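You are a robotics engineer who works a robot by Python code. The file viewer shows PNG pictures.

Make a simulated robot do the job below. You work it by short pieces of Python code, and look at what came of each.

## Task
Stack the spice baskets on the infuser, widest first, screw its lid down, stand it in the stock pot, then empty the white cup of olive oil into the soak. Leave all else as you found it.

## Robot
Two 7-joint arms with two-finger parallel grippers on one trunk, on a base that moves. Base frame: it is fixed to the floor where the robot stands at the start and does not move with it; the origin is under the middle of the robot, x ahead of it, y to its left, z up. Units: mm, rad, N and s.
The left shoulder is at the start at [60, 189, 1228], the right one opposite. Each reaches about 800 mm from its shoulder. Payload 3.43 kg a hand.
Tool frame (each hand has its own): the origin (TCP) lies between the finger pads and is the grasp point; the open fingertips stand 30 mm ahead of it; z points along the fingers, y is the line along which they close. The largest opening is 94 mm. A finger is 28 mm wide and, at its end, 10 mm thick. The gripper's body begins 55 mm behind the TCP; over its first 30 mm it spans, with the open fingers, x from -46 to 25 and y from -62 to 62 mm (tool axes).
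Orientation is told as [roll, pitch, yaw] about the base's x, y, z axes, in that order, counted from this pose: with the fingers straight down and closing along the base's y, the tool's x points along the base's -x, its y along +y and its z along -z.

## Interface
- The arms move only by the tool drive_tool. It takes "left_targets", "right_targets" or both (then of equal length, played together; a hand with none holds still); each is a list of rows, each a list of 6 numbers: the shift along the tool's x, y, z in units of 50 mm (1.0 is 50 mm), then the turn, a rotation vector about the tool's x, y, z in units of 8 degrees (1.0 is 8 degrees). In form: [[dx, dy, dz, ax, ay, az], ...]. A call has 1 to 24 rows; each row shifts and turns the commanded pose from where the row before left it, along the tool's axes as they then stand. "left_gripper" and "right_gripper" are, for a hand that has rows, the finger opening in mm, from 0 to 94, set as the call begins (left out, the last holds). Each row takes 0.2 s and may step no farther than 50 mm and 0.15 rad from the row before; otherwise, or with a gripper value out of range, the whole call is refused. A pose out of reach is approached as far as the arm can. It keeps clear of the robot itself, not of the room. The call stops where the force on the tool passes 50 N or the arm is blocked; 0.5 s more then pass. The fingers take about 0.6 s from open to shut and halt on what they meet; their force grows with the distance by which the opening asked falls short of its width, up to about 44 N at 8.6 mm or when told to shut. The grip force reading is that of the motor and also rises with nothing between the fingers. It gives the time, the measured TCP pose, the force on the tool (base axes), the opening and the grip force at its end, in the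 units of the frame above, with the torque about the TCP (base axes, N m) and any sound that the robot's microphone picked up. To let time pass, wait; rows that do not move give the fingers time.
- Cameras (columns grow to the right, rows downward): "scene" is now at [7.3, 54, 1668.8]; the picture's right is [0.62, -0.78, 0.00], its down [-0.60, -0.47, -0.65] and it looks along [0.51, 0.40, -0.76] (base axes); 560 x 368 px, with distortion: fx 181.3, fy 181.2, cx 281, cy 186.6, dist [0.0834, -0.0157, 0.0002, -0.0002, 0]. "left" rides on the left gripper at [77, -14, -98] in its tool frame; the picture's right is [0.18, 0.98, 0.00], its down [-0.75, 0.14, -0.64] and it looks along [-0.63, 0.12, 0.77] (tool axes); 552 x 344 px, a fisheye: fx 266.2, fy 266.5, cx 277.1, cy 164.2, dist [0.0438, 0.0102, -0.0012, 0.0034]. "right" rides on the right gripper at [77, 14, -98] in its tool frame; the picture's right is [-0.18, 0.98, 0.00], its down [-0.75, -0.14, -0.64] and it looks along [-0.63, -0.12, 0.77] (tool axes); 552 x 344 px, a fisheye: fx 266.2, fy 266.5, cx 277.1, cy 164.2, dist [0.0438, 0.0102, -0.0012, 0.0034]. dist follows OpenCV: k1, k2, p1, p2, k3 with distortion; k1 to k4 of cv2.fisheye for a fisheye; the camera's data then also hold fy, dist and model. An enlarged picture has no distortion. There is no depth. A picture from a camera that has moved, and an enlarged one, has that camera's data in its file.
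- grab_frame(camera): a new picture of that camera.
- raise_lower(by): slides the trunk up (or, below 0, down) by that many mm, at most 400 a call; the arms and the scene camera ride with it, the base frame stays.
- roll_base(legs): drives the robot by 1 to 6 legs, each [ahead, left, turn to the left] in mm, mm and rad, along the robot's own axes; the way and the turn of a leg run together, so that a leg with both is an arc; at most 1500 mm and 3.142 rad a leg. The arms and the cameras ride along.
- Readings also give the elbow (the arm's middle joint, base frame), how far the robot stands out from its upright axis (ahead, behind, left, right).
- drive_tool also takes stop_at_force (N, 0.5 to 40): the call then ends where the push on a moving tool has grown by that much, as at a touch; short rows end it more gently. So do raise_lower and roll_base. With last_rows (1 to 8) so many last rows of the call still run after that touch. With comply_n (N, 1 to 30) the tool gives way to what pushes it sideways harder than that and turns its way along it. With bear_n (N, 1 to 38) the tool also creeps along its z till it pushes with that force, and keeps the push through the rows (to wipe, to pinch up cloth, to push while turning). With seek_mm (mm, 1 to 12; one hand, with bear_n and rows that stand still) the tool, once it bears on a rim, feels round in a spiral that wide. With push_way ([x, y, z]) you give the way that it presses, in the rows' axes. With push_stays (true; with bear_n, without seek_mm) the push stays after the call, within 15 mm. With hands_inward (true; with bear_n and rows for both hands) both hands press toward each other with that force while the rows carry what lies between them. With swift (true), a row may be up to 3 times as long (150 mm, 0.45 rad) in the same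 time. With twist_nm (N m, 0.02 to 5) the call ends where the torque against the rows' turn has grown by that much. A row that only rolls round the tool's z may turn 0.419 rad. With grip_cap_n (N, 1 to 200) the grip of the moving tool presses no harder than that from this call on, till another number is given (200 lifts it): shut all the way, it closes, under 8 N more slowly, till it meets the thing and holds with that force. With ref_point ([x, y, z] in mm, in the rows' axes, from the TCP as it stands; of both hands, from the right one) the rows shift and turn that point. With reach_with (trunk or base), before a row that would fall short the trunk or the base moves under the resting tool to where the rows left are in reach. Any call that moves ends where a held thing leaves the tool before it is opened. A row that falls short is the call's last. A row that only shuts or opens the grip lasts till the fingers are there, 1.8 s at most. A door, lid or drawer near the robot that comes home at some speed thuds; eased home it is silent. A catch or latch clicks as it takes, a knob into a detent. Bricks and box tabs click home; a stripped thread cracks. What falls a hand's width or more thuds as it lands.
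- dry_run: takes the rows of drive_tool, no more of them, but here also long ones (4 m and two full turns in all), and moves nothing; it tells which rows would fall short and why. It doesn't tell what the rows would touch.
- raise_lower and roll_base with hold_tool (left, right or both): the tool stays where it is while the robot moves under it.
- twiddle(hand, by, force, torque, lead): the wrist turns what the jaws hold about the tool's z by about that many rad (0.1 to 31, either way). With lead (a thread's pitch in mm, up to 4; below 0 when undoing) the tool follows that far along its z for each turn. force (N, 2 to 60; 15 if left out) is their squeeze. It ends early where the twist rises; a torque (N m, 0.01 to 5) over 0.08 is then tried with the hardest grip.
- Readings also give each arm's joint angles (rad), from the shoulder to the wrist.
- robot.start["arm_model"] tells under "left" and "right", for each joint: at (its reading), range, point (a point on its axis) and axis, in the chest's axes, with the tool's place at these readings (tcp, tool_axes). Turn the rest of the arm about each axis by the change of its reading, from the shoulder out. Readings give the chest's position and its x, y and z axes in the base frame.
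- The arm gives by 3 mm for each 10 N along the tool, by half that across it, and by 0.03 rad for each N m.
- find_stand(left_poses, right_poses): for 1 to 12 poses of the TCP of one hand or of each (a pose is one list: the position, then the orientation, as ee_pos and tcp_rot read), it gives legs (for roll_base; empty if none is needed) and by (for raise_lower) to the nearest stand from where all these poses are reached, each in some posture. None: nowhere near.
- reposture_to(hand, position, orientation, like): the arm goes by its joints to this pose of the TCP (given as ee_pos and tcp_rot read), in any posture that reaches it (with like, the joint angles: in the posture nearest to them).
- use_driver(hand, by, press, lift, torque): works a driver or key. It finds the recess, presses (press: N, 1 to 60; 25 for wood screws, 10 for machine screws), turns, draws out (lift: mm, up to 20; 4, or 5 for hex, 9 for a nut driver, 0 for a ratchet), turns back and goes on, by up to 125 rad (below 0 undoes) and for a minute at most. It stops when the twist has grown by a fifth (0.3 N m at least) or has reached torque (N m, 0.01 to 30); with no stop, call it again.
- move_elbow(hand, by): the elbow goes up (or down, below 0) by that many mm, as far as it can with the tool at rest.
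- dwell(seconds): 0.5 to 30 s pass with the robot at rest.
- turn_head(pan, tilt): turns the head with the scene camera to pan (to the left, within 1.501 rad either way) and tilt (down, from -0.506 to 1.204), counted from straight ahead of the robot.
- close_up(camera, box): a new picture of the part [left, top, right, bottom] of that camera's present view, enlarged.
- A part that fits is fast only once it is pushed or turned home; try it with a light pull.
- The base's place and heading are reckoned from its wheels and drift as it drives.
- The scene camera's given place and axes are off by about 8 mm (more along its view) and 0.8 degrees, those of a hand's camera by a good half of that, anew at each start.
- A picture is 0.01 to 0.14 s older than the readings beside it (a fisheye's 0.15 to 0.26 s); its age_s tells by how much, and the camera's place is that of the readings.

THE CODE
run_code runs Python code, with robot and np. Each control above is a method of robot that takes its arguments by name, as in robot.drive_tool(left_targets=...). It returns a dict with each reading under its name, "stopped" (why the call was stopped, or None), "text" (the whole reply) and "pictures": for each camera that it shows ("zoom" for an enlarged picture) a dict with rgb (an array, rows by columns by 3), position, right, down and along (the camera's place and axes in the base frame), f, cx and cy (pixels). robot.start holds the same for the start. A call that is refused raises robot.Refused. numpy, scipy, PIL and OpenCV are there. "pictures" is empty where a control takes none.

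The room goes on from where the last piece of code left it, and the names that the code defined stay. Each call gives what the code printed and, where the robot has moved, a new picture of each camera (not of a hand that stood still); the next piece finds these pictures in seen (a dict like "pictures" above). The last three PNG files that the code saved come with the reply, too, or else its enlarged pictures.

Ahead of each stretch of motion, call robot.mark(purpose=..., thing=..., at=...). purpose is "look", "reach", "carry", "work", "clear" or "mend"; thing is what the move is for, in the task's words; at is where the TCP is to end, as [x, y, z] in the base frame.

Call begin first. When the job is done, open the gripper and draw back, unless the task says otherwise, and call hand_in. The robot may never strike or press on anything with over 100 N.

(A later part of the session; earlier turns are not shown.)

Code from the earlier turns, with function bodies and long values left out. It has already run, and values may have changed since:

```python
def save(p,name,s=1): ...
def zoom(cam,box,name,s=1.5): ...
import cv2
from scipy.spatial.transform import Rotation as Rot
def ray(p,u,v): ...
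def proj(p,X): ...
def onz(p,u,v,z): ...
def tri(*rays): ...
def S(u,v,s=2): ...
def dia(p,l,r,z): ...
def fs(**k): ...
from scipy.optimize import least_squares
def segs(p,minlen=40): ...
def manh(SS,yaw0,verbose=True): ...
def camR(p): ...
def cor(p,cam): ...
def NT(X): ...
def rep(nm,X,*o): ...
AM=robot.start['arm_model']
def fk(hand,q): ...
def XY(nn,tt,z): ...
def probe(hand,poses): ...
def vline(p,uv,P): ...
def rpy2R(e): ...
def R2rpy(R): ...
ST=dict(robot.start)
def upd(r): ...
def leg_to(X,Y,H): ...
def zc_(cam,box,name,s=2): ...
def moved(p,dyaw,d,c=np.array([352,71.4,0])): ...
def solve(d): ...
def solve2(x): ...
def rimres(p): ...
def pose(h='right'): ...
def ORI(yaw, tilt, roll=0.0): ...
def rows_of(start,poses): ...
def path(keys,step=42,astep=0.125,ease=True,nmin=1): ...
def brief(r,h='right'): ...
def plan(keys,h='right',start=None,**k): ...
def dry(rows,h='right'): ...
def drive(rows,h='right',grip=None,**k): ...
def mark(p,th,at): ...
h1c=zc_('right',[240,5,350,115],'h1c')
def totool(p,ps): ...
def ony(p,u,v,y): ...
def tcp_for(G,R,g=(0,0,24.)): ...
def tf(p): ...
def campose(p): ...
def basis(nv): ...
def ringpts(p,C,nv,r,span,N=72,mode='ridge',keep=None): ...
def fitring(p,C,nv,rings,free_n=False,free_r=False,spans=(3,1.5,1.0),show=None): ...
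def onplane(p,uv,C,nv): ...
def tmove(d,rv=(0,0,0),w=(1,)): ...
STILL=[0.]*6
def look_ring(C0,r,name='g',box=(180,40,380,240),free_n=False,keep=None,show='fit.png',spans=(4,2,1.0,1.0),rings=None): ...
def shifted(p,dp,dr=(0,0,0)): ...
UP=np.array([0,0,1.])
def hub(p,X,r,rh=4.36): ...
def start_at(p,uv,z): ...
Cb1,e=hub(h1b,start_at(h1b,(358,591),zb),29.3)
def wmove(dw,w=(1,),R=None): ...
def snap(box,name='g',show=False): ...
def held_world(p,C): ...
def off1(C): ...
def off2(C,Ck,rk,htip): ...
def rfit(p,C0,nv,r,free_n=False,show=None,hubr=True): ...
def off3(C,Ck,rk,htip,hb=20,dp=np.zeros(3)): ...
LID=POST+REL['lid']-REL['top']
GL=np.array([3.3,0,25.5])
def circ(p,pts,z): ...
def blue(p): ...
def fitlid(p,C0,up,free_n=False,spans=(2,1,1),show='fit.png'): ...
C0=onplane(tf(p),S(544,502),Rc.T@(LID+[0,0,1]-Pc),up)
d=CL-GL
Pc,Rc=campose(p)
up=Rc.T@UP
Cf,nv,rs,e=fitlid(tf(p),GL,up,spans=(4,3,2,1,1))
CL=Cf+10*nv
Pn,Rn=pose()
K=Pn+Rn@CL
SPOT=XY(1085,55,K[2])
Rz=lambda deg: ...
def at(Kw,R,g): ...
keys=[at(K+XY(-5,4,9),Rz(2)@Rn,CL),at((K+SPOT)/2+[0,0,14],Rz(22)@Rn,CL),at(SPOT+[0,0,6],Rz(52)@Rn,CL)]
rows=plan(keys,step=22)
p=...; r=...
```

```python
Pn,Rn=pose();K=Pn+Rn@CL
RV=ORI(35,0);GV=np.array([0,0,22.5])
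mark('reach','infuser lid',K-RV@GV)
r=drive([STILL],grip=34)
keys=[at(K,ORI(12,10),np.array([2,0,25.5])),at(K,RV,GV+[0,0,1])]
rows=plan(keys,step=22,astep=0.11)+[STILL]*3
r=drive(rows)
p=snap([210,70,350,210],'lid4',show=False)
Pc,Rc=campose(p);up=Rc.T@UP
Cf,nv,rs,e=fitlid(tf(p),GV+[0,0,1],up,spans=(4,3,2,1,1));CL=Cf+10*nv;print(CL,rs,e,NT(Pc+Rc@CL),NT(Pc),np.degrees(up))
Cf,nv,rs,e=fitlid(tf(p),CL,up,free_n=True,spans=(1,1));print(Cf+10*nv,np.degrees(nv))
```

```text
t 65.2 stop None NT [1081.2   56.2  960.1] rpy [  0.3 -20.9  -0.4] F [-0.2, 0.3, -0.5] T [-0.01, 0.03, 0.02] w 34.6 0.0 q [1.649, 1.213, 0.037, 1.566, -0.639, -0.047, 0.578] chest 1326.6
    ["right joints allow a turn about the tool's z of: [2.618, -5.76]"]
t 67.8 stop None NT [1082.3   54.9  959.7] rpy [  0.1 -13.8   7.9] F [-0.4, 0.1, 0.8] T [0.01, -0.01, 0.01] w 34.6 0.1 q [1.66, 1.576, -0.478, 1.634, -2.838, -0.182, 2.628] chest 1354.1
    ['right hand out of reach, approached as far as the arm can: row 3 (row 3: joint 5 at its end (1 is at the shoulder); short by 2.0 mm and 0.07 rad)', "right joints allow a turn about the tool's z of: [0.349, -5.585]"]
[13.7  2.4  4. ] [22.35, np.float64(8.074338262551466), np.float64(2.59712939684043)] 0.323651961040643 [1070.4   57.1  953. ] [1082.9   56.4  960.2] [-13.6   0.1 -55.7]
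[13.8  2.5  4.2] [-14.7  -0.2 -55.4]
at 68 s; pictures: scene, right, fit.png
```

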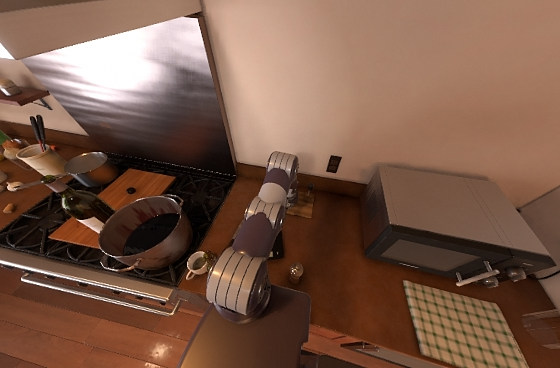

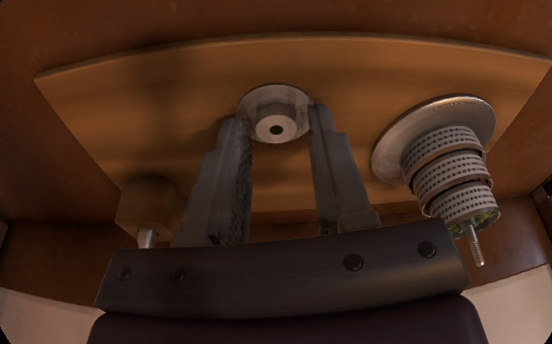

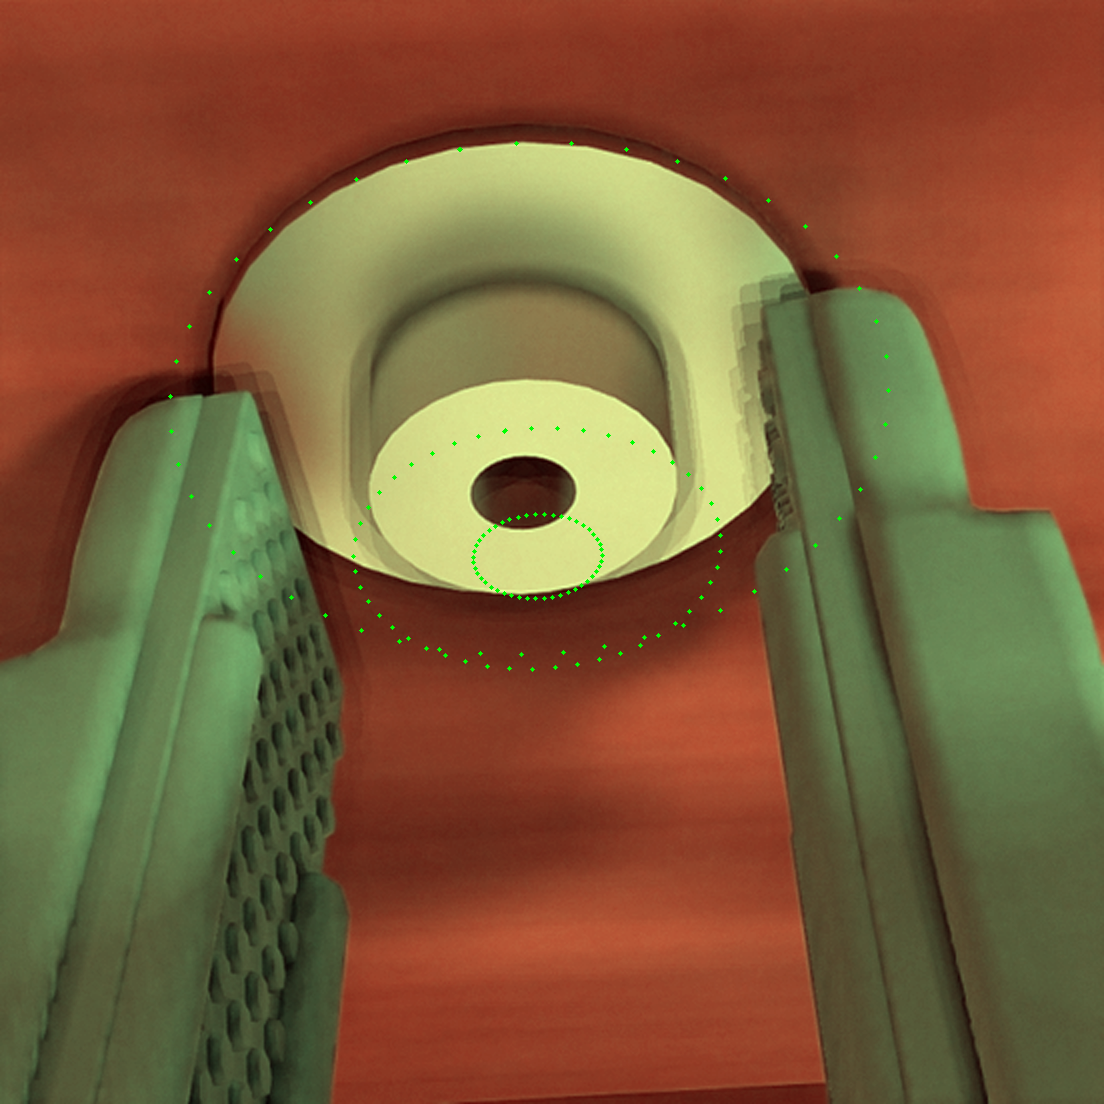

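```python
def chest(): return np.array(ST['chest position']),np.array(ST['chest axes']).T
def fkw(h,q,ch=None):
    cp,cR=ch or chest();P_,R_,pts=fk(h,q);return cp+cR@P_,cR@R_,cp+pts@cR.T
def ik(h,P_,R_,q0,ch=None,w=0.02,margin=0.03):
    lo,hi=np.array(AM[h]['range']).T;q0=np.clip(q0,lo+margin+1e-3,hi-margin-1e-3)
    def f(q):
        p_,r_,_=fkw(h,q,ch);return np.r_[(p_-P_),200*Rot.from_matrix(r_@R_.T).as_rotvec(),w*(q-q0)*10]
    s=least_squares(f,q0,bounds=(lo+margin,hi-margin));return s.x,np.linalg.norm(s.fun[:6])
q=np.array(ST['right_joint angles']);print('fk check',fkw('right',q)[0]-pose()[0])
Cf,nv,rs,e=fitlid(tf(p),onplane(tf(p),S(523,492),np.array([3,0,25.5]),up),up);CL=Cf+10*nv;K=Pc+Rc@CL;print(CL,e,NT(K))
RV=ORI(75,0);Pg=K-RV@GV+[0,0,32]
cp,cR=chest();ch=(cp+[0,0,35],cR)
qg,e=ik('right',Pg,RV,[1.63,1.15,0.25,1.15,0,0.6,-1.3],ch);print(np.round(qg,2).tolist(),e)
for s_ in np.linspace(0,1,9):
    P_,R_,_=fkw('right',q+(qg-q)*s_,ch);print(NT(P_+R_@[0,0,30]),np.degrees(R2rpy(R_)))
```

```text
fk check [0.5 0.1 0.2]
[ 4.7 -0.1 25.7] 0.02648539655506532 [1084.4   56.6  934.1]
[1.63, 1.36, 0.18, 0.95, -0.0, 0.64, -1.37] 0.0001565616239524526
[1089.8   56.   965.8] [  0.1 -13.7  17.8]
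[1129.8   53.1  975. ] [ -5.2 -20.9  27.3]
[1158.9   36.6  984.4] [-14.8 -23.3  36.9]
[1172.4   13.1  990.3] [-24.  -19.4  45. ]
[1169.    -8.5  990.2] [-28.7 -11.1  50.5]
[1151.8  -19.7  983.8] [-27.3  -1.4  55.3]
[1126.8  -13.8  973.3] [-20.2   5.9  62.3]
[1101.7   12.2  962.9] [-9.4  7.1 72.7]
[1084.4   56.6  958.6] [-0.   0.  84.9]
at 68 s; pictures: fit.png
```

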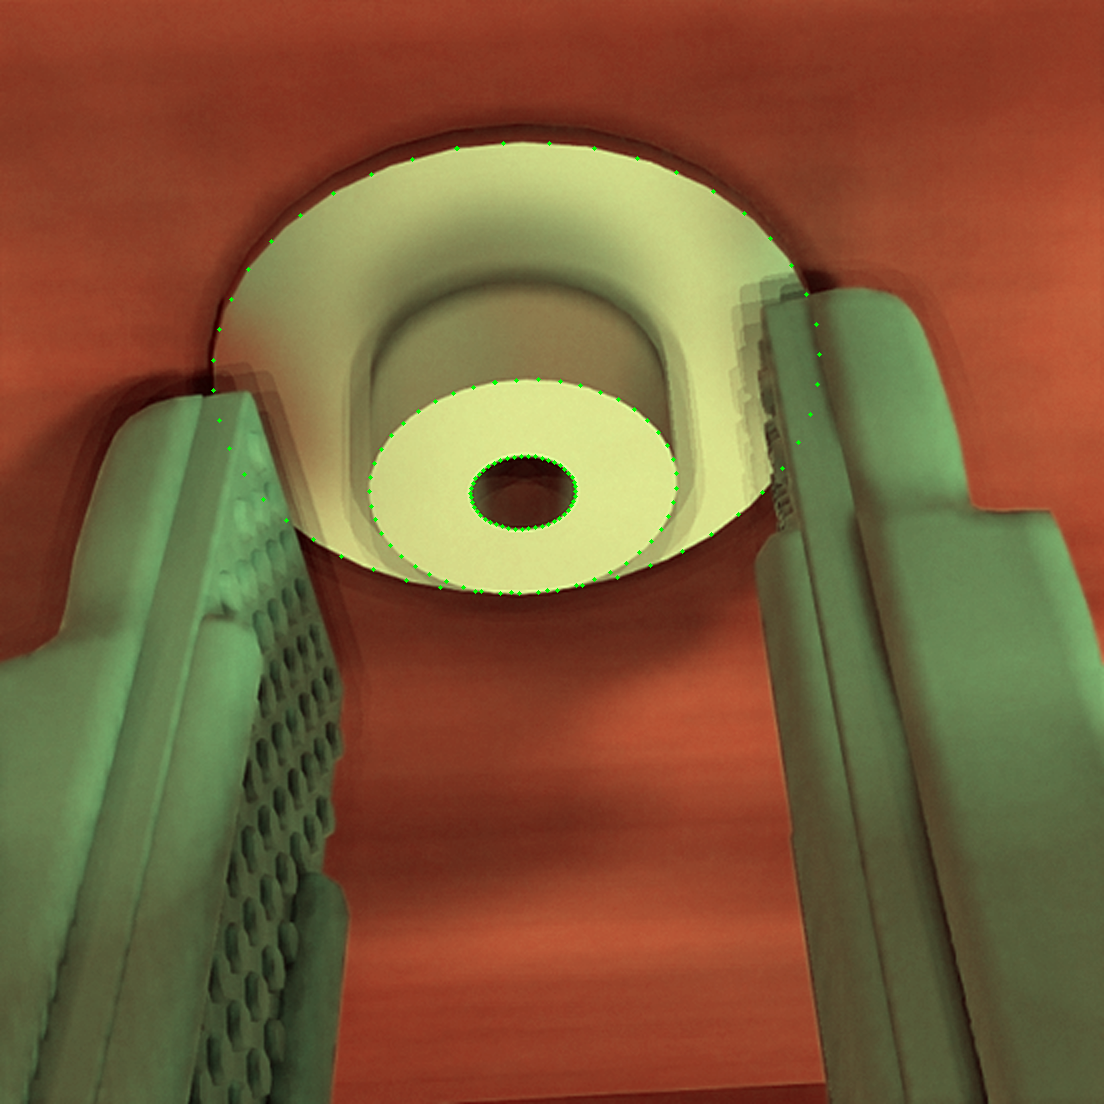

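```python
def boxd(X,lo,hi): return np.linalg.norm(np.maximum(0,np.maximum(np.array(lo)-X,X-np.array(hi))),axis=1)
def gdist(P_,R_,X,w=34):
    Xt=(X-P_)@R_
    return np.minimum.reduce([boxd(Xt,[-46,-62,-85],[25,62,-55]),boxd(Xt,[-50,-66,-140],[45,66,-85]),boxd(Xt,[-14,-w/2-22,-55],[14,w/2+22,10]),boxd(Xt,[-14,-w/2-10,10],[14,w/2+10,30]),boxd(Xt,[58,-8,-135],[108,36,-82])])
DRV=np.array([XY(1163,-48,z) for z in np.arange(1015,1040,5)]);PST=np.array([XY(1121,171,z) for z in np.arange(930,1015,5)])
def check(q0,q1,ch):
    m=[]
    for s_ in np.linspace(0,1,21):
        P_,R_,_=fkw('right',q0+(q1-q0)*s_,ch);m.append([gdist(P_,R_,DRV).min()-16,gdist(P_,R_,PST).min()-3,(P_+R_@[0,0,30])[2]])
    return np.min(m,0)
for lift in (35,45):
    ch=(cp+[0,0,lift],cR)
    q1=q.copy();q1[4]+=np.pi;q1[5]*=-1;q1[6]-=np.pi;q1[2]=-0.42;print(lift,'flip only',check(q,q1,ch))
    for yaw in (10,40,75):
        for dn,dz in ((0,32),(-20,50)):
            for q3 in (-0.4,0.1):
                Pg=K-ORI(yaw,0)@GV+XY(dn,0,dz)
                qg,e=ik('right',Pg,ORI(yaw,0),[1.63,1.5-(q3+.4)*.5,q3,1.5-(q3+.4)*.7,0,0.45,-np.radians(yaw)],ch);print(lift,yaw,dn,dz,np.round(qg,2).tolist(),round(e,2),check(q,qg,ch))
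```

```text
35 flip only [ 39.8  63.7 946.2]
35 10 0 32 [1.63, 1.64, -0.4, 1.28, -0.0, 0.61, -0.23] 0.0 [ -9.1  53.5 958.6]
35 10 0 32 [1.63, 1.41, 0.07, 1.03, -0.0, 0.62, -0.23] 0.0 [-12.6  53.5 958.6]
35 10 -20 50 [1.64, 1.54, -0.39, 1.47, -0.0, 0.53, -0.23] 0.0 [  6.5  69.2 965.8]
35 10 -20 50 [1.64, 1.28, 0.13, 1.19, -0.0, 0.54, -0.23] 0.0 [  2.4  69.2 965.8]
35 40 0 32 [1.63, 1.64, -0.4, 1.28, -0.0, 0.61, -0.76] 0.0 [ -8.   62.  958.6]
35 40 0 32 [1.63, 1.41, 0.07, 1.03, -0.0, 0.62, -0.76] 0.0 [-10.6  62.  958.6]
35 40 -20 50 [1.64, 1.54, -0.39, 1.47, -0.0, 0.53, -0.76] 0.0 [  7.6  69.3 965.8]
35 40 -20 50 [1.64, 1.28, 0.13, 1.19, -0.0, 0.54, -0.76] 0.0 [  4.1  69.3 965.8]
35 75 0 32 [1.63, 1.64, -0.4, 1.28, -0.0, 0.61, -1.37] 0.0 [ -9.7  68.4 958.6]
35 75 0 32 [1.63, 1.41, 0.07, 1.03, -0.0, 0.62, -1.37] 0.0 [-12.5  68.4 958.6]
35 75 -20 50 [1.64, 1.54, -0.39, 1.47, -0.0, 0.53, -1.37] 0.0 [  7.2  68.9 965.8]
35 75 -20 50 [1.64, 1.28, 0.13, 1.19, -0.0, 0.54, -1.37] 0.0 [  3.   69.  965.8]
45 flip only [ 45.6  67.3 956.2]
45 10 0 32 [1.63, 1.67, -0.39, 1.25, -0.0, 0.61, -0.23] 0.0 [ -9.1  53.5 958.6]
45 10 0 32 [1.63, 1.44, 0.07, 1.01, -0.0, 0.62, -0.23] 0.0 [-12.5  53.5 958.6]
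45 10 -20 50 [1.64, 1.56, -0.39, 1.44, -0.0, 0.52, -0.23] 0.0 [  7.   69.2 975.8]
45 10 -20 50 [1.64, 1.31, 0.13, 1.16, -0.0, 0.54, -0.23] 0.0 [  2.8  69.2 975.8]
45 40 0 32 [1.63, 1.67, -0.39, 1.25, -0.0, 0.61, -0.76] 0.0 [ -7.9  62.  958.6]
45 40 0 32 [1.63, 1.44, 0.07, 1.01, -0.0, 0.62, -0.76] 0.0 [-10.4  62.  958.6]
45 40 -20 50 [1.64, 1.56, -0.39, 1.44, -0.0, 0.52, -0.76] 0.0 [  8.1  71.2 975.8]
45 40 -20 50 [1.64, 1.31, 0.13, 1.16, -0.0, 0.54, -0.76] 0.0 [  4.5  71.4 975.8]
45 75 0 32 [1.63, 1.67, -0.39, 1.25, -0.0, 0.61, -1.37] 0.0 [ -9.8  72.  958.6]
45 75 0 32 [1.63, 1.44, 0.07, 1.01, -0.0, 0.62, -1.37] 0.0 [-12.4  72.2 958.6]
45 75 -20 50 [1.64, 1.56, -0.39, 1.44, -0.0, 0.52, -1.37] 0.0 [  7.8  71.2 975.8]
45 75 -20 50 [1.64, 1.31, 0.13, 1.16, -0.0, 0.54, -1.37] 0.0 [  3.4  71.3 975.8]
at 68 s; pictures: none, as the robot has not moved
```

```python
ch=(cp+[0,0,45],cR)
Rm=ORI(8,11);Pm=K-Rm@np.array([2,0,25.])+XY(-15,0,48)
qg,e=ik('right',Pm,Rm,[1.64,1.55,-0.4,1.55,0,0.25,-0.2],ch);print(np.round(qg,2).tolist(),e,check(q,qg,ch))
qg2,e=ik('right',Pm,Rm,[1.64,1.25,0.15,1.25,0,0.25,-0.2],ch);print(np.round(qg2,2).tolist(),e,check(q,qg2,ch))
if check(q,qg,ch)[0]>30 and check(q,qg2,ch)[0]>25:
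    mark('mend','infuser lid',Pm)
    r=upd(robot.raise_lower(by=45));brief(r)
    r=upd(robot.reposture_to(hand='right',position=[float(v) for v in Pm],orientation=[float(v) for v in R2rpy(Rm)],like=[float(v) for v in qg]));brief(r)
```

```text
[1.65, 1.51, -0.41, 1.65, 0.21, 0.19, -0.42] 0.000554486594851115 [ 45.   67.3 975.8]
[1.65, 1.2, 0.22, 1.31, 0.19, 0.22, -0.4] 0.000435689474205445 [ 39.2  67.6 975.8]
t 69.0 stop None NT [1083.5   54.4 1005.7] rpy [  0.1 -13.9   7.9] F [0.6, -0.1, -0.4] T [0.04, 0.0, -0.02] w 34.6 0.0 q [1.662, 1.566, -0.471, 1.635, -2.836, -0.182, 2.627] chest 1396.1
t 72.3 stop None NT [1065.6   56.8 1006.5] rpy [ -0.2 -10.9   8. ] F [0.0, 0.0, -0.4] T [-0.01, -0.02, -0.01] w 34.6 0.1 q [1.653, 1.485, -0.218, 1.506, 0.199, 0.183, -0.408] chest 1420.6
at 72 s; pictures: scene, right, left
```

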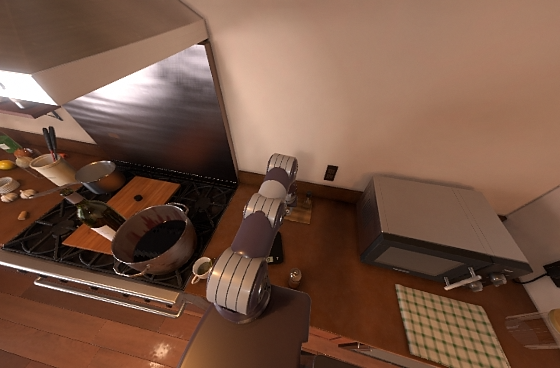

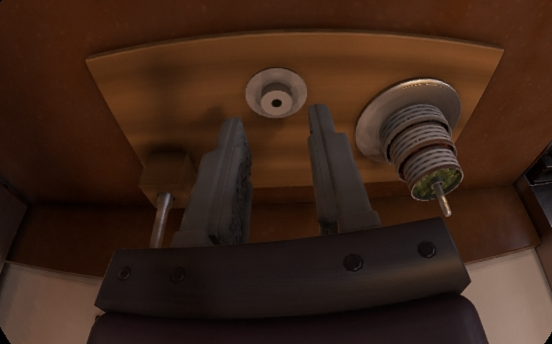

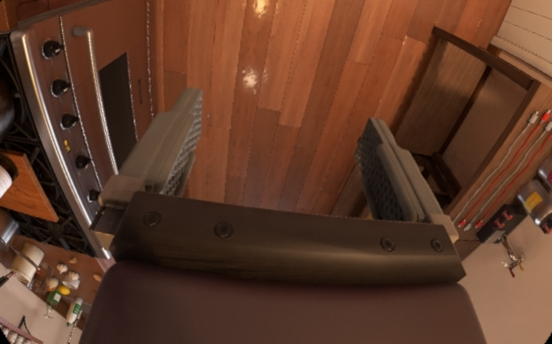

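```python
RV=ORI(75,0)
mark('reach','infuser lid',K-RV@GV)
keys=[at(K+XY(-4,0,34),ORI(25,3),GV),at(K+[0,0,15],RV,GV)]
rows=plan(keys,step=25,astep=0.14)+[STILL]*3;dry(rows)
r=drive(rows)
p=snap([210,50,350,190],'lid4',show=False)
Pc,Rc=campose(p);up=Rc.T@UP
def rlid(p,C0,up,free_n=False):
    best=None
    for s_ in ([0,0,0],[2,0,0],[-2,0,0],[0,2,0],[0,-2,0],[0,0,3],[0,0,-3],[4,0,0],[-4,0,0]):
        try:o=fitlid(p,C0+s_,up,spans=(3,2,1,1),show=None)
        except Exception: continue
        sc_=o[3]+abs(o[2][1]-10.93)+abs(o[2][2]-3.76)
        if best is None or sc_<best[0]: best=(sc_,o)
        if sc_<0.12: break
    o=best[1];Cf,nv,rs,e=fitlid(p,o[0]+10*o[1],up,free_n=free_n,spans=(1,1));print('lid',Cf+10*nv,'tilt',np.degrees(nv)[:2],'up',np.degrees(up)[:2],'score',round(best[0],3));return Cf+10*nv,nv,best[0]
CL,nv,sc_=rlid(tf(p),GV+[0,0,15],up,True)
```

```text
13 rows: every row is in reach
t 75.0 stop None NT [1086.1   55.9  972.6] rpy [ 0.3 -0.2 75. ] F [-0.1, -0.1, 0.8] T [-0.01, -0.01, -0.01] w 34.6 0.2 q [1.637, 1.707, -0.251, 1.052, 0.009, 0.635, -1.377] chest 1412.9
    ["right joints allow a turn about the tool's z of: [4.363, -1.571]"]
lid [ 3.  -0.  36.3] tilt [-0.1  0.1] up [-0.2  0.2] score 0.047
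at 75 s; pictures: scene, right, fit.png
```

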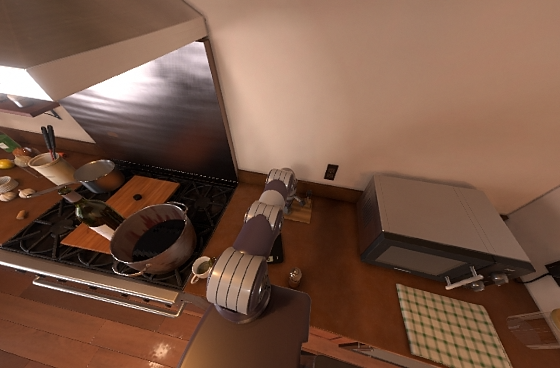

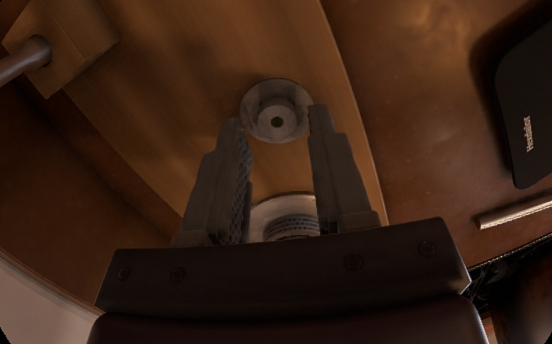

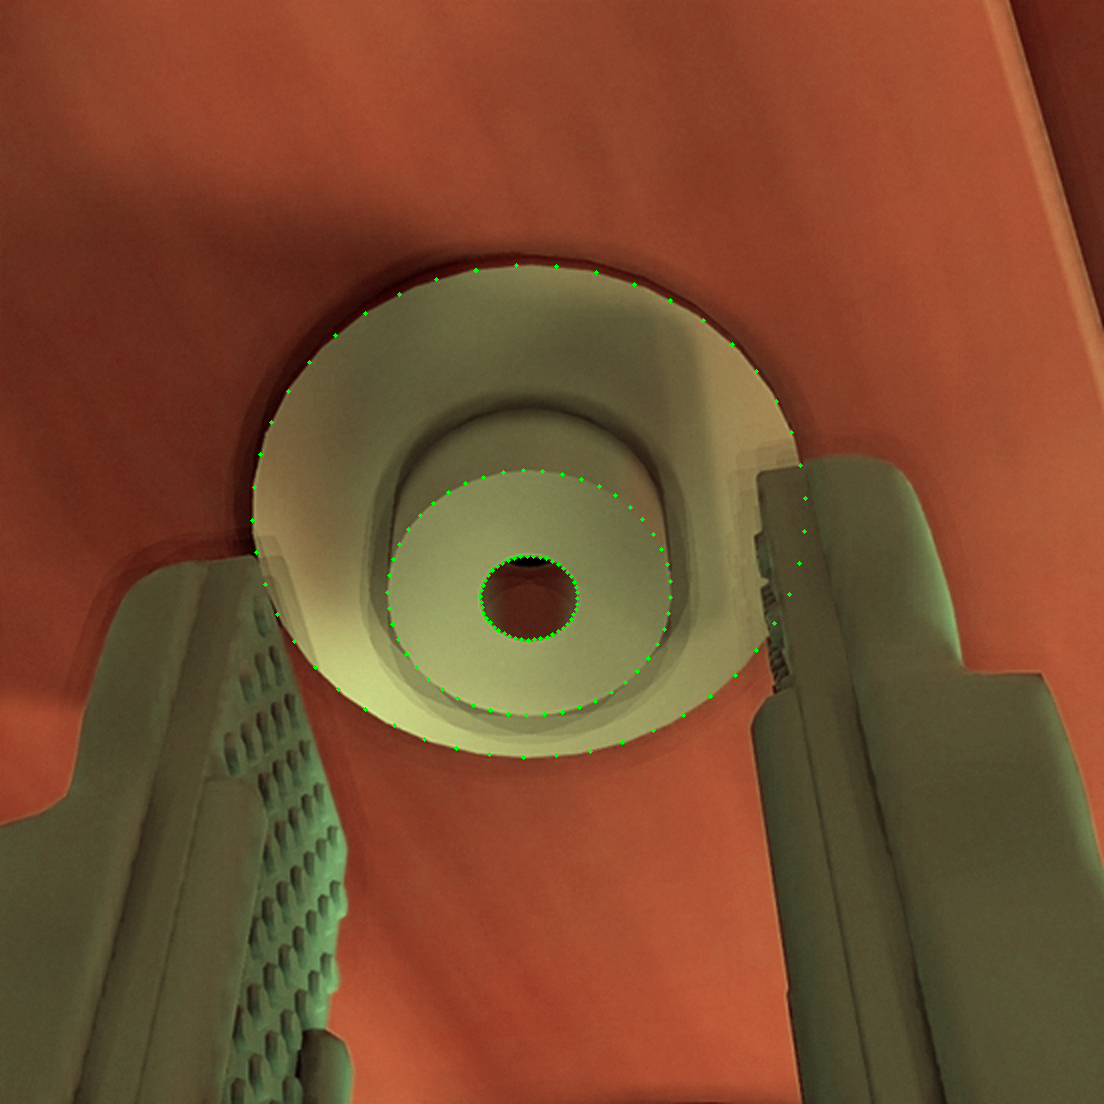

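```python
r=drive(tmove(CL-[0,0,22],w=(2,1))+[STILL]*3)
p=snap([210,70,350,210],'lid4')
Pc,Rc=campose(p);up=Rc.T@UP
CL,nv,sc_=rlid(tf(p),np.array([0,0,22.]),up,True)
```

```text
t 76.2 stop None NT [1085.1   54.5  958.5] rpy [ 0.3 -0.1 75. ] F [0.0, 0.6, -0.2] T [-0.01, 0.02, -0.02] w 34.6 0.0 q [1.644, 1.733, -0.25, 1.019, 0.009, 0.639, -1.382] chest 1404.7
    ["right joints allow a turn about the tool's z of: [4.363, -1.571]"]
lid [-0.4 -0.3 21.5] tilt [-0.2  0.1] up [-0.2  0.2] score 0.029
at 76 s; pictures: scene, right, fit.png
```

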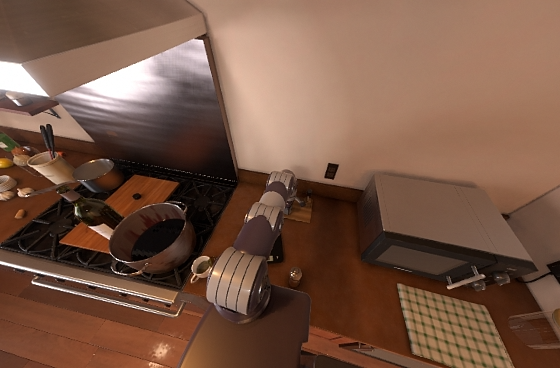

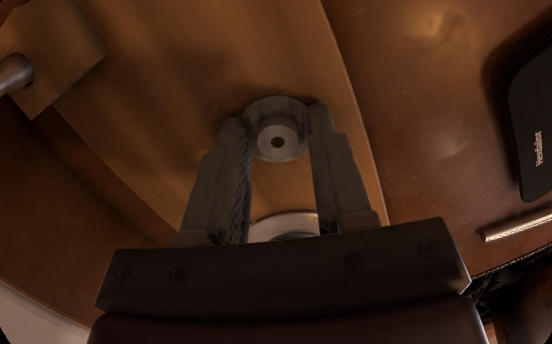

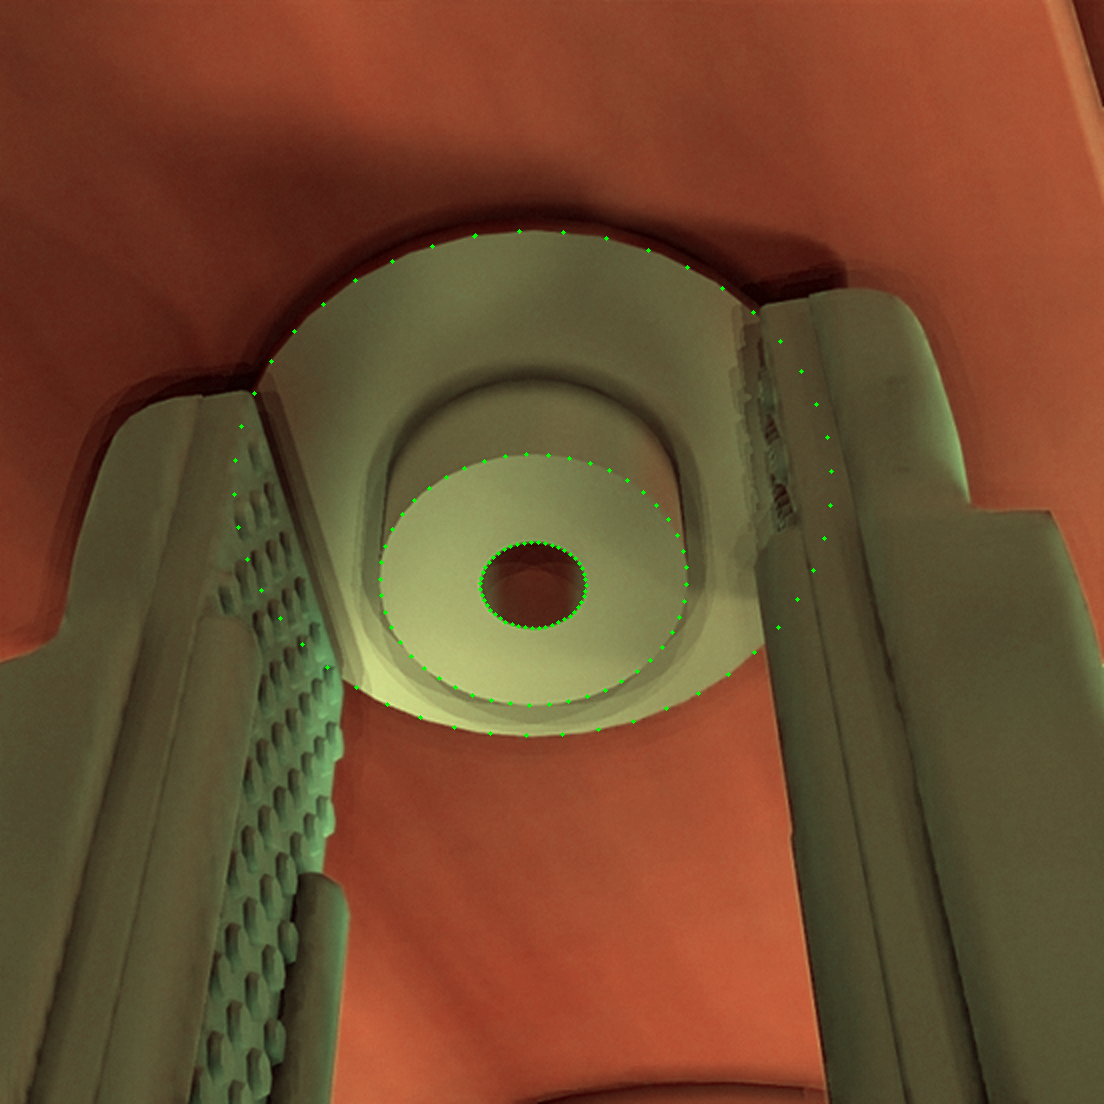

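```python
r=drive([STILL],grip=0,grip_cap_n=20)
Pn,Rn=pose();K=Pn+Rn@CL
T=XY(1121.5,170.5,K[2]+90.4+9)
mark('carry','infuser lid',T-ORI(170,0)@CL-[0,0,11])
keys=[at(K+XY(2,5,45),ORI(98,0),CL),at(K+XY(12,38,98),ORI(130,0),CL),at(T+XY(-5,-16,3),ORI(160,0),CL),at(T,ORI(170,0),CL)]
rows=plan(keys,step=25,astep=0.145)+[STILL]*3;dry(rows)
if 19<r['right_width']<24:
    r=drive(rows)
    p=snap([190,30,370,210],'lid5',show=True)
    Pc,Rc=campose(p);up=Rc.T@UP
    CL,nv,sc_=rlid(tf(snap([210,70,350,210])),CL*[1,0,1],up,True)
```

```text
t 77.5 stop None NT [1086.    53.4  956.1] rpy [ 0.2 -0.2 75. ] F [0.0, 0.3, 0.3] T [0.04, -0.01, -0.01] w 20.3 17.1 q [1.646, 1.73, -0.248, 1.025, 0.01, 0.634, -1.386] chest 1404.7
    ["right joints allow a turn about the tool's z of: [4.363, -1.571]"]
16 rows: every row is in reach
t 81.3 stop None NT [1120.5  170.2 1056.7] rpy [   0.     0.2 -189.9] F [-0.1, -0.7, -1.0] T [-0.01, 0.0, -0.01] w 20.3 17.1 q [1.424, 1.545, -0.258, 1.009, -0.002, 0.841, -2.815] chest 1401.0
    ["right joints allow a turn about the tool's z of: [5.76, -0.175]"]
lid [-0.6  0.1 21.2] tilt [-0.2  0.8] up [0.2 0.1] score 0.118
at 81 s; pictures: scene, right, lid5.png, fit.png
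```

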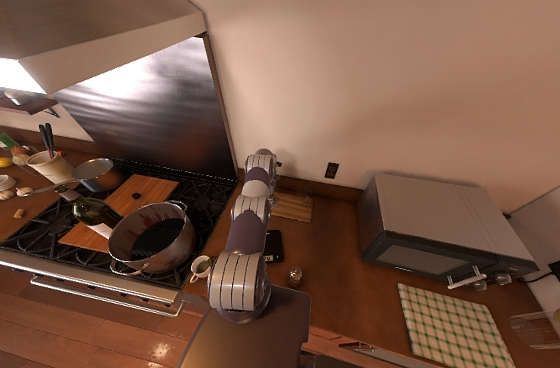

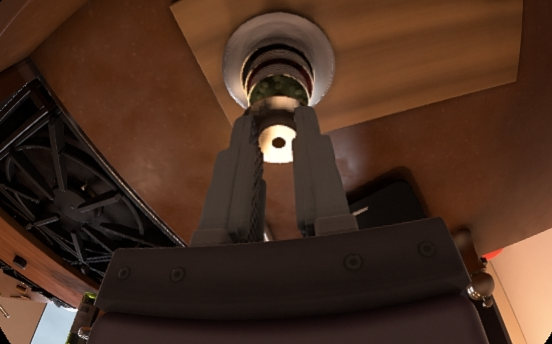

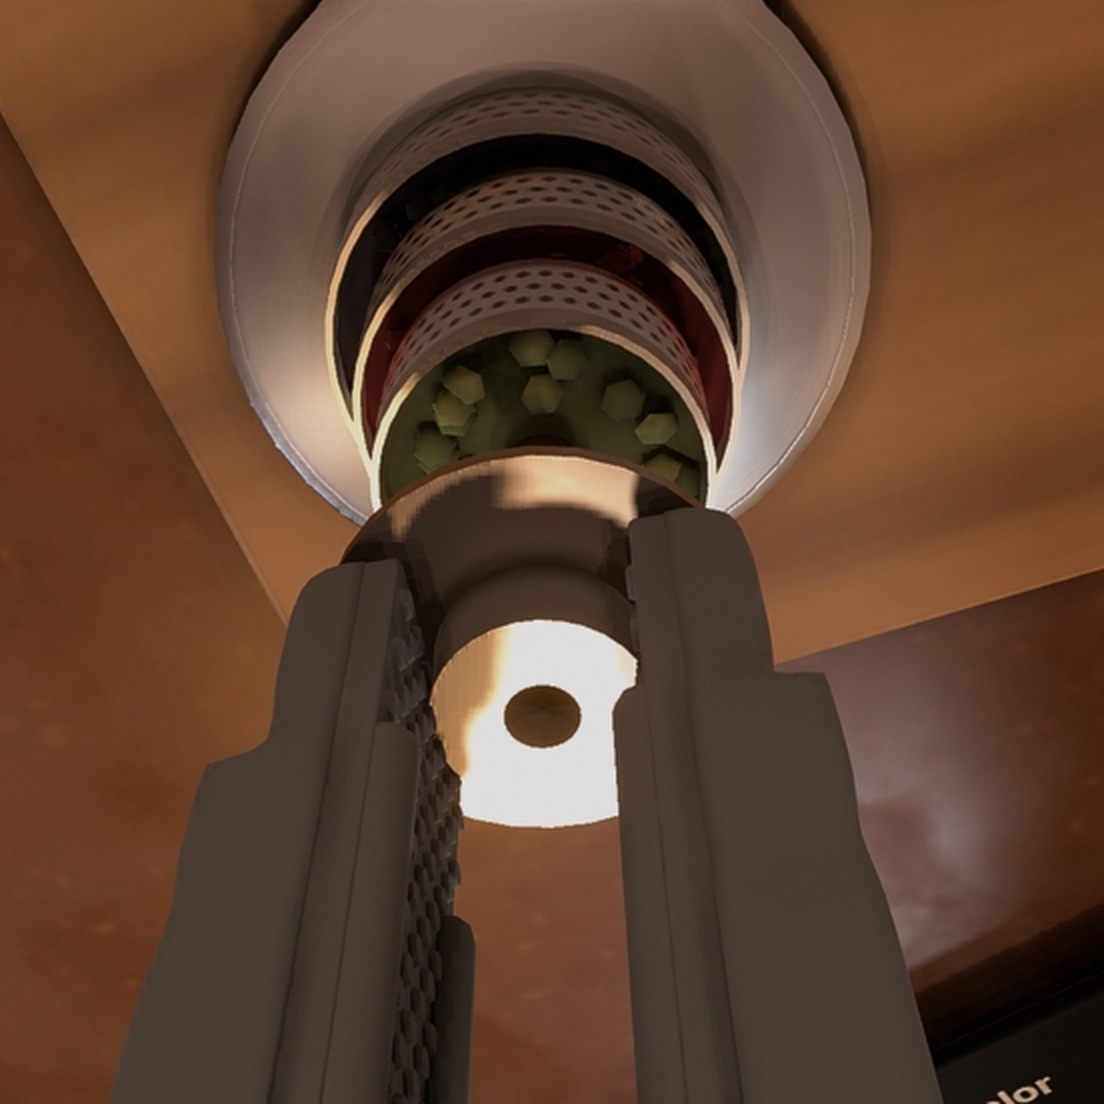

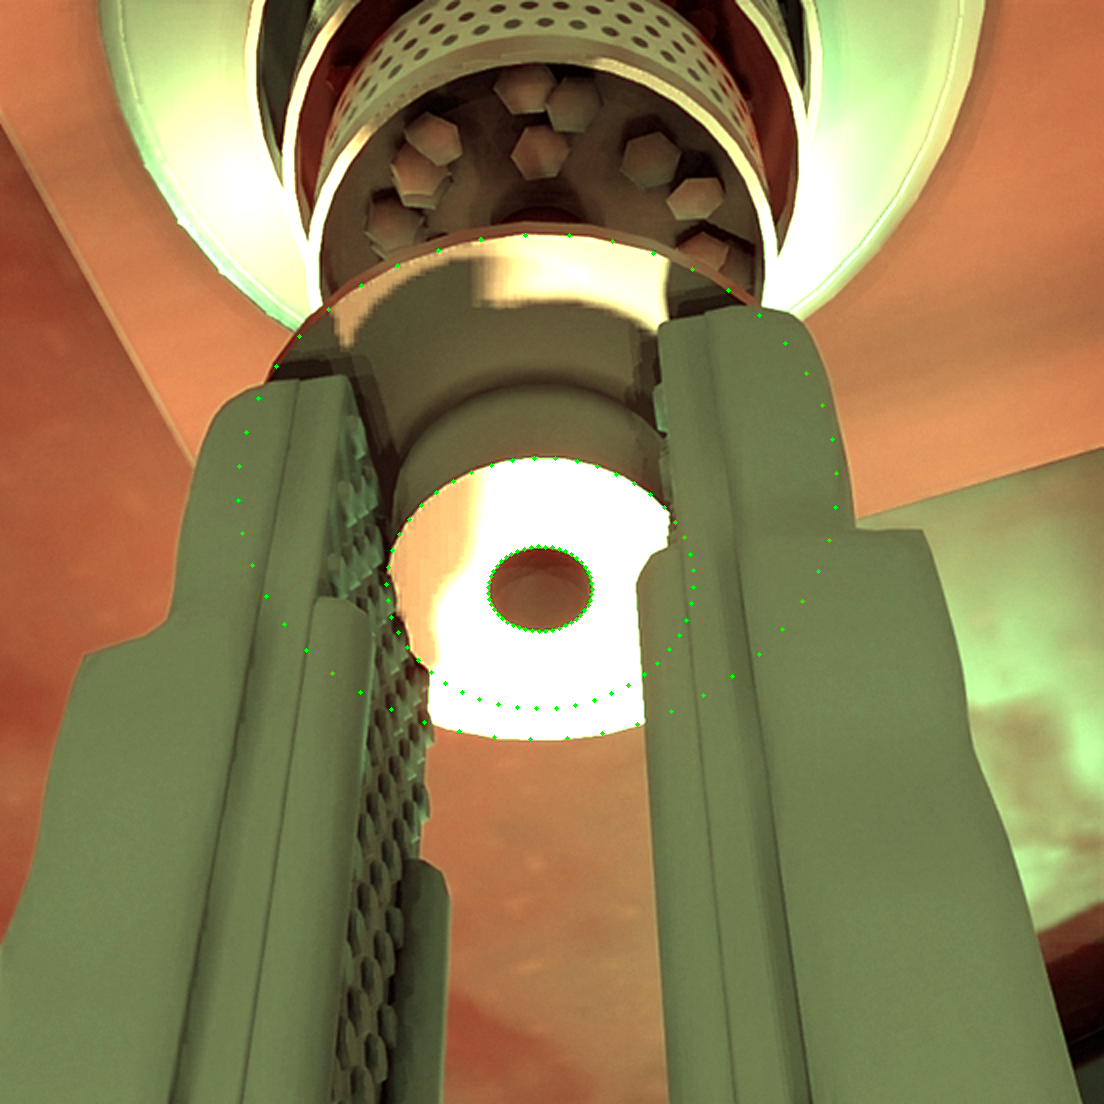

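```python
print('plate',[ (dz,)+tuple(np.round(circ(h1c,[(126,500),(135,580),(200,725),(330,828),(500,857),(660,825),(800,740),(900,600),(938,450)],Cb1[2]-20+dz)[1:],2)) for dz in (0,3,4.5)])
def stackfit(G0,show='fit.png',box=(205,0,355,150)):
    p=snap(box);q=tf(p);Pc,Rc=campose(p);up=Rc.T@UP
    keep=lambda u:u[0]>0.05
    G=np.array(G0,float)
    for sp in (2.0,1.2,0.8):
        rings=[(19.8,0),(24.3,-20),(28.75,-40)]
        pts=[ringpts(q,G+up*h,up,r_,sp,N=90,mode='up',keep=keep) for r_,h in rings]
        D=[np.array([ray(q,*x)[1] for x in P_]) for P_ in pts];o=q['position']
        def res(x):
            out=[]
            for i,(d,(r_,h)) in enumerate(zip(D,rings)):
                c2=x[:3]+up*h+np.r_[x[3+2*i:5+2*i],0];X=o+d*(((c2-o)@up)/(d@up))[:,None];out+=list(np.linalg.norm(X-c2,axis=1)-r_)
            return np.r_[out,x[3:]*0.35]
        s=least_squares(res,np.r_[G,np.zeros(6)],loss='cauchy',f_scale=0.1);G=s.x[:3]
    im=np.clip(cv2.resize(p['rgb'],None,fx=2,fy=2,interpolation=cv2.INTER_CUBIC)*1.4,0,255).astype(np.uint8);e1,e2=basis(up)
    for r_,h in rings+[(49.7,-63)]:
        for th in np.linspace(0,6.28,48):
            u,v=(proj(q,G+up*h+r_*(np.cos(th)*e1+np.sin(th)*e2))[0]+.5)*2-.5;cv2.circle(im,(int(round(u)),int(round(v))),2,(0,255,0),-1)
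    if show: save(im,show)
    print('green top',G,'offs',s.x[3:],'res',round(float(np.median(np.abs(s.fun))),3),'tip',G+24*up);return G,up
G,up=stackfit([0,0,21.2+12.2+9+24])
print('tip - bore',G+24*up-(CL+[0,0,12.2]))
```

```text
plate [(0, np.float64(50.35), np.float64(0.59)), (3, np.float64(49.77), np.float64(0.58)), (4.5, np.float64(49.47), np.float64(0.58))]
green top [-0.   0.4 67.4] offs [-0.3  0.   0.1  0.6  0.9 -0.4] res 0.034 tip [ 0.1  0.5 43.4]
tip - bore [ 0.7  0.3 10. ]
at 81 s; pictures: fit.png
```

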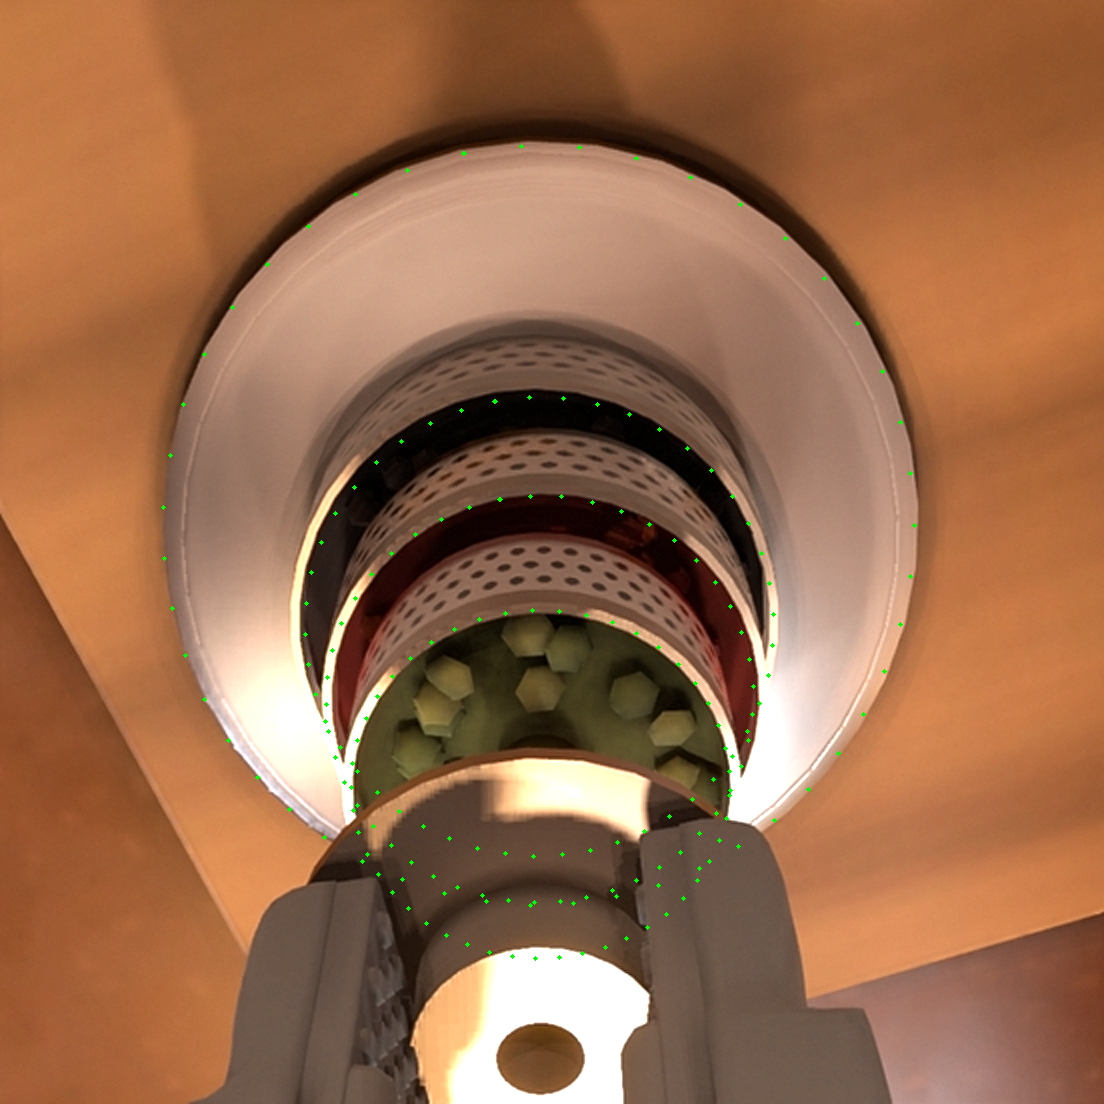

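```python
rows=tmove([0.7,0.3,6])+tmove([0,0,14],w=[1]*7)
r=drive(rows,stop_at_force=3)
r=upd(robot.dwell(seconds=0.5));brief(r)
G,up=stackfit(G-[0.7,0.3,12]);print('tip - bore',G+24*up-(CL+[0,0,12.2]))
```

```text
t 83.3 stop None NT [1122.2  169.3 1037. ] rpy [  0.    0.2 170.1] F [0.1, -0.9, 0.5] T [0.02, -0.01, 0.03] w 20.3 17.4 q [1.426, 1.607, -0.253, 0.935, -0.002, 0.848, -2.815] chest 1401.0
    ["right joints allow a turn about the tool's z of: [5.76, -0.175]"]
t 83.8 stop None NT [1122.2  169.3 1037.2] rpy [  0.    0.2 170.1] F [0.0, -0.1, -0.6] T [-0.02, 0.01, 0.02] w 20.3 16.7 q [1.426, 1.607, -0.253, 0.935, -0.002, 0.848, -2.815] chest 1401.0
green top [ 3.2  0.1 43. ] offs [ 0.2 -0.  -0.1  0.4 -1.  -0.1] res 0.067 tip [ 3.2  0.2 19. ]
tip - bore [  3.8   0.  -14.4]
at 84 s; pictures: scene, right, fit.png
```

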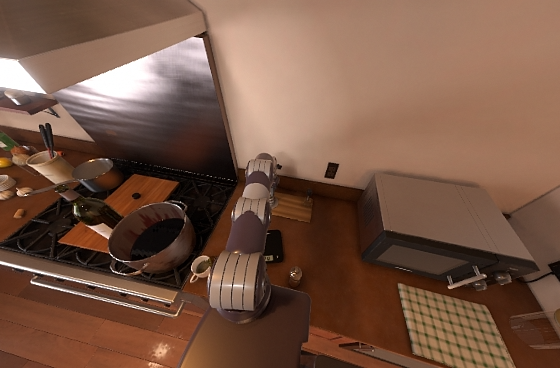

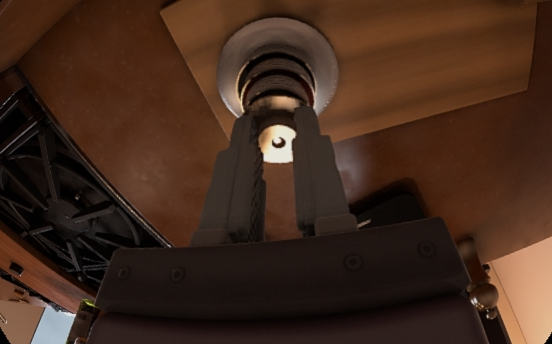

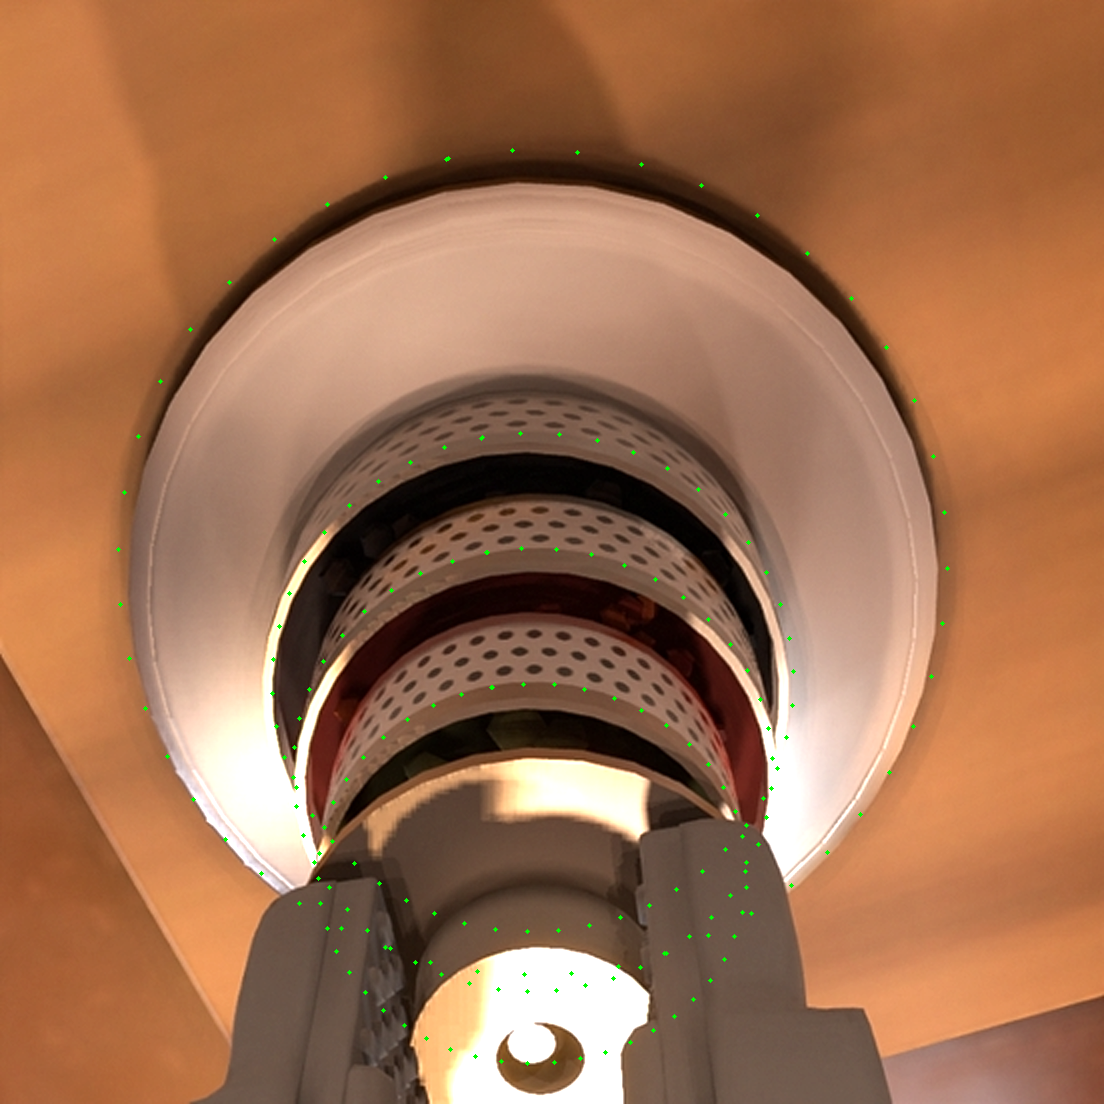

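```python
G,up=stackfit([0,0,47.5],show=None)
r=drive(tmove([0,0,12],w=[1]*8),stop_at_force=3)
r=upd(robot.dwell(seconds=0.5));brief(r)
p=snap([235,85,325,175],'lid6',show=True)
```

```text
green top [-0.7 -0.7 47.2] offs [-0.2  0.   0.1  0.6  0.9 -0.5] res 0.032 tip [-0.6 -0.7 23.2]
t 85.8 stop None NT [1120.7  169.9 1025.4] rpy [  0.    0.3 170.1] F [-0.2, -0.6, -0.3] T [-0.01, -0.05, -0.01] w 20.3 17.1 q [1.424, 1.646, -0.248, 0.894, -0.002, 0.846, -2.815] chest 1401.0
    ["right joints allow a turn about the tool's z of: [5.76, -0.175]"]
t 86.3 stop None NT [1120.6  169.9 1025.6] rpy [  0.    0.3 170.1] F [-0.1, 0.3, 0.3] T [-0.05, -0.01, 0.03] w 20.3 17.5 q [1.424, 1.644, -0.248, 0.894, -0.002, 0.846, -2.815] chest 1401.0
at 86 s; pictures: scene, right, lid6.png
```

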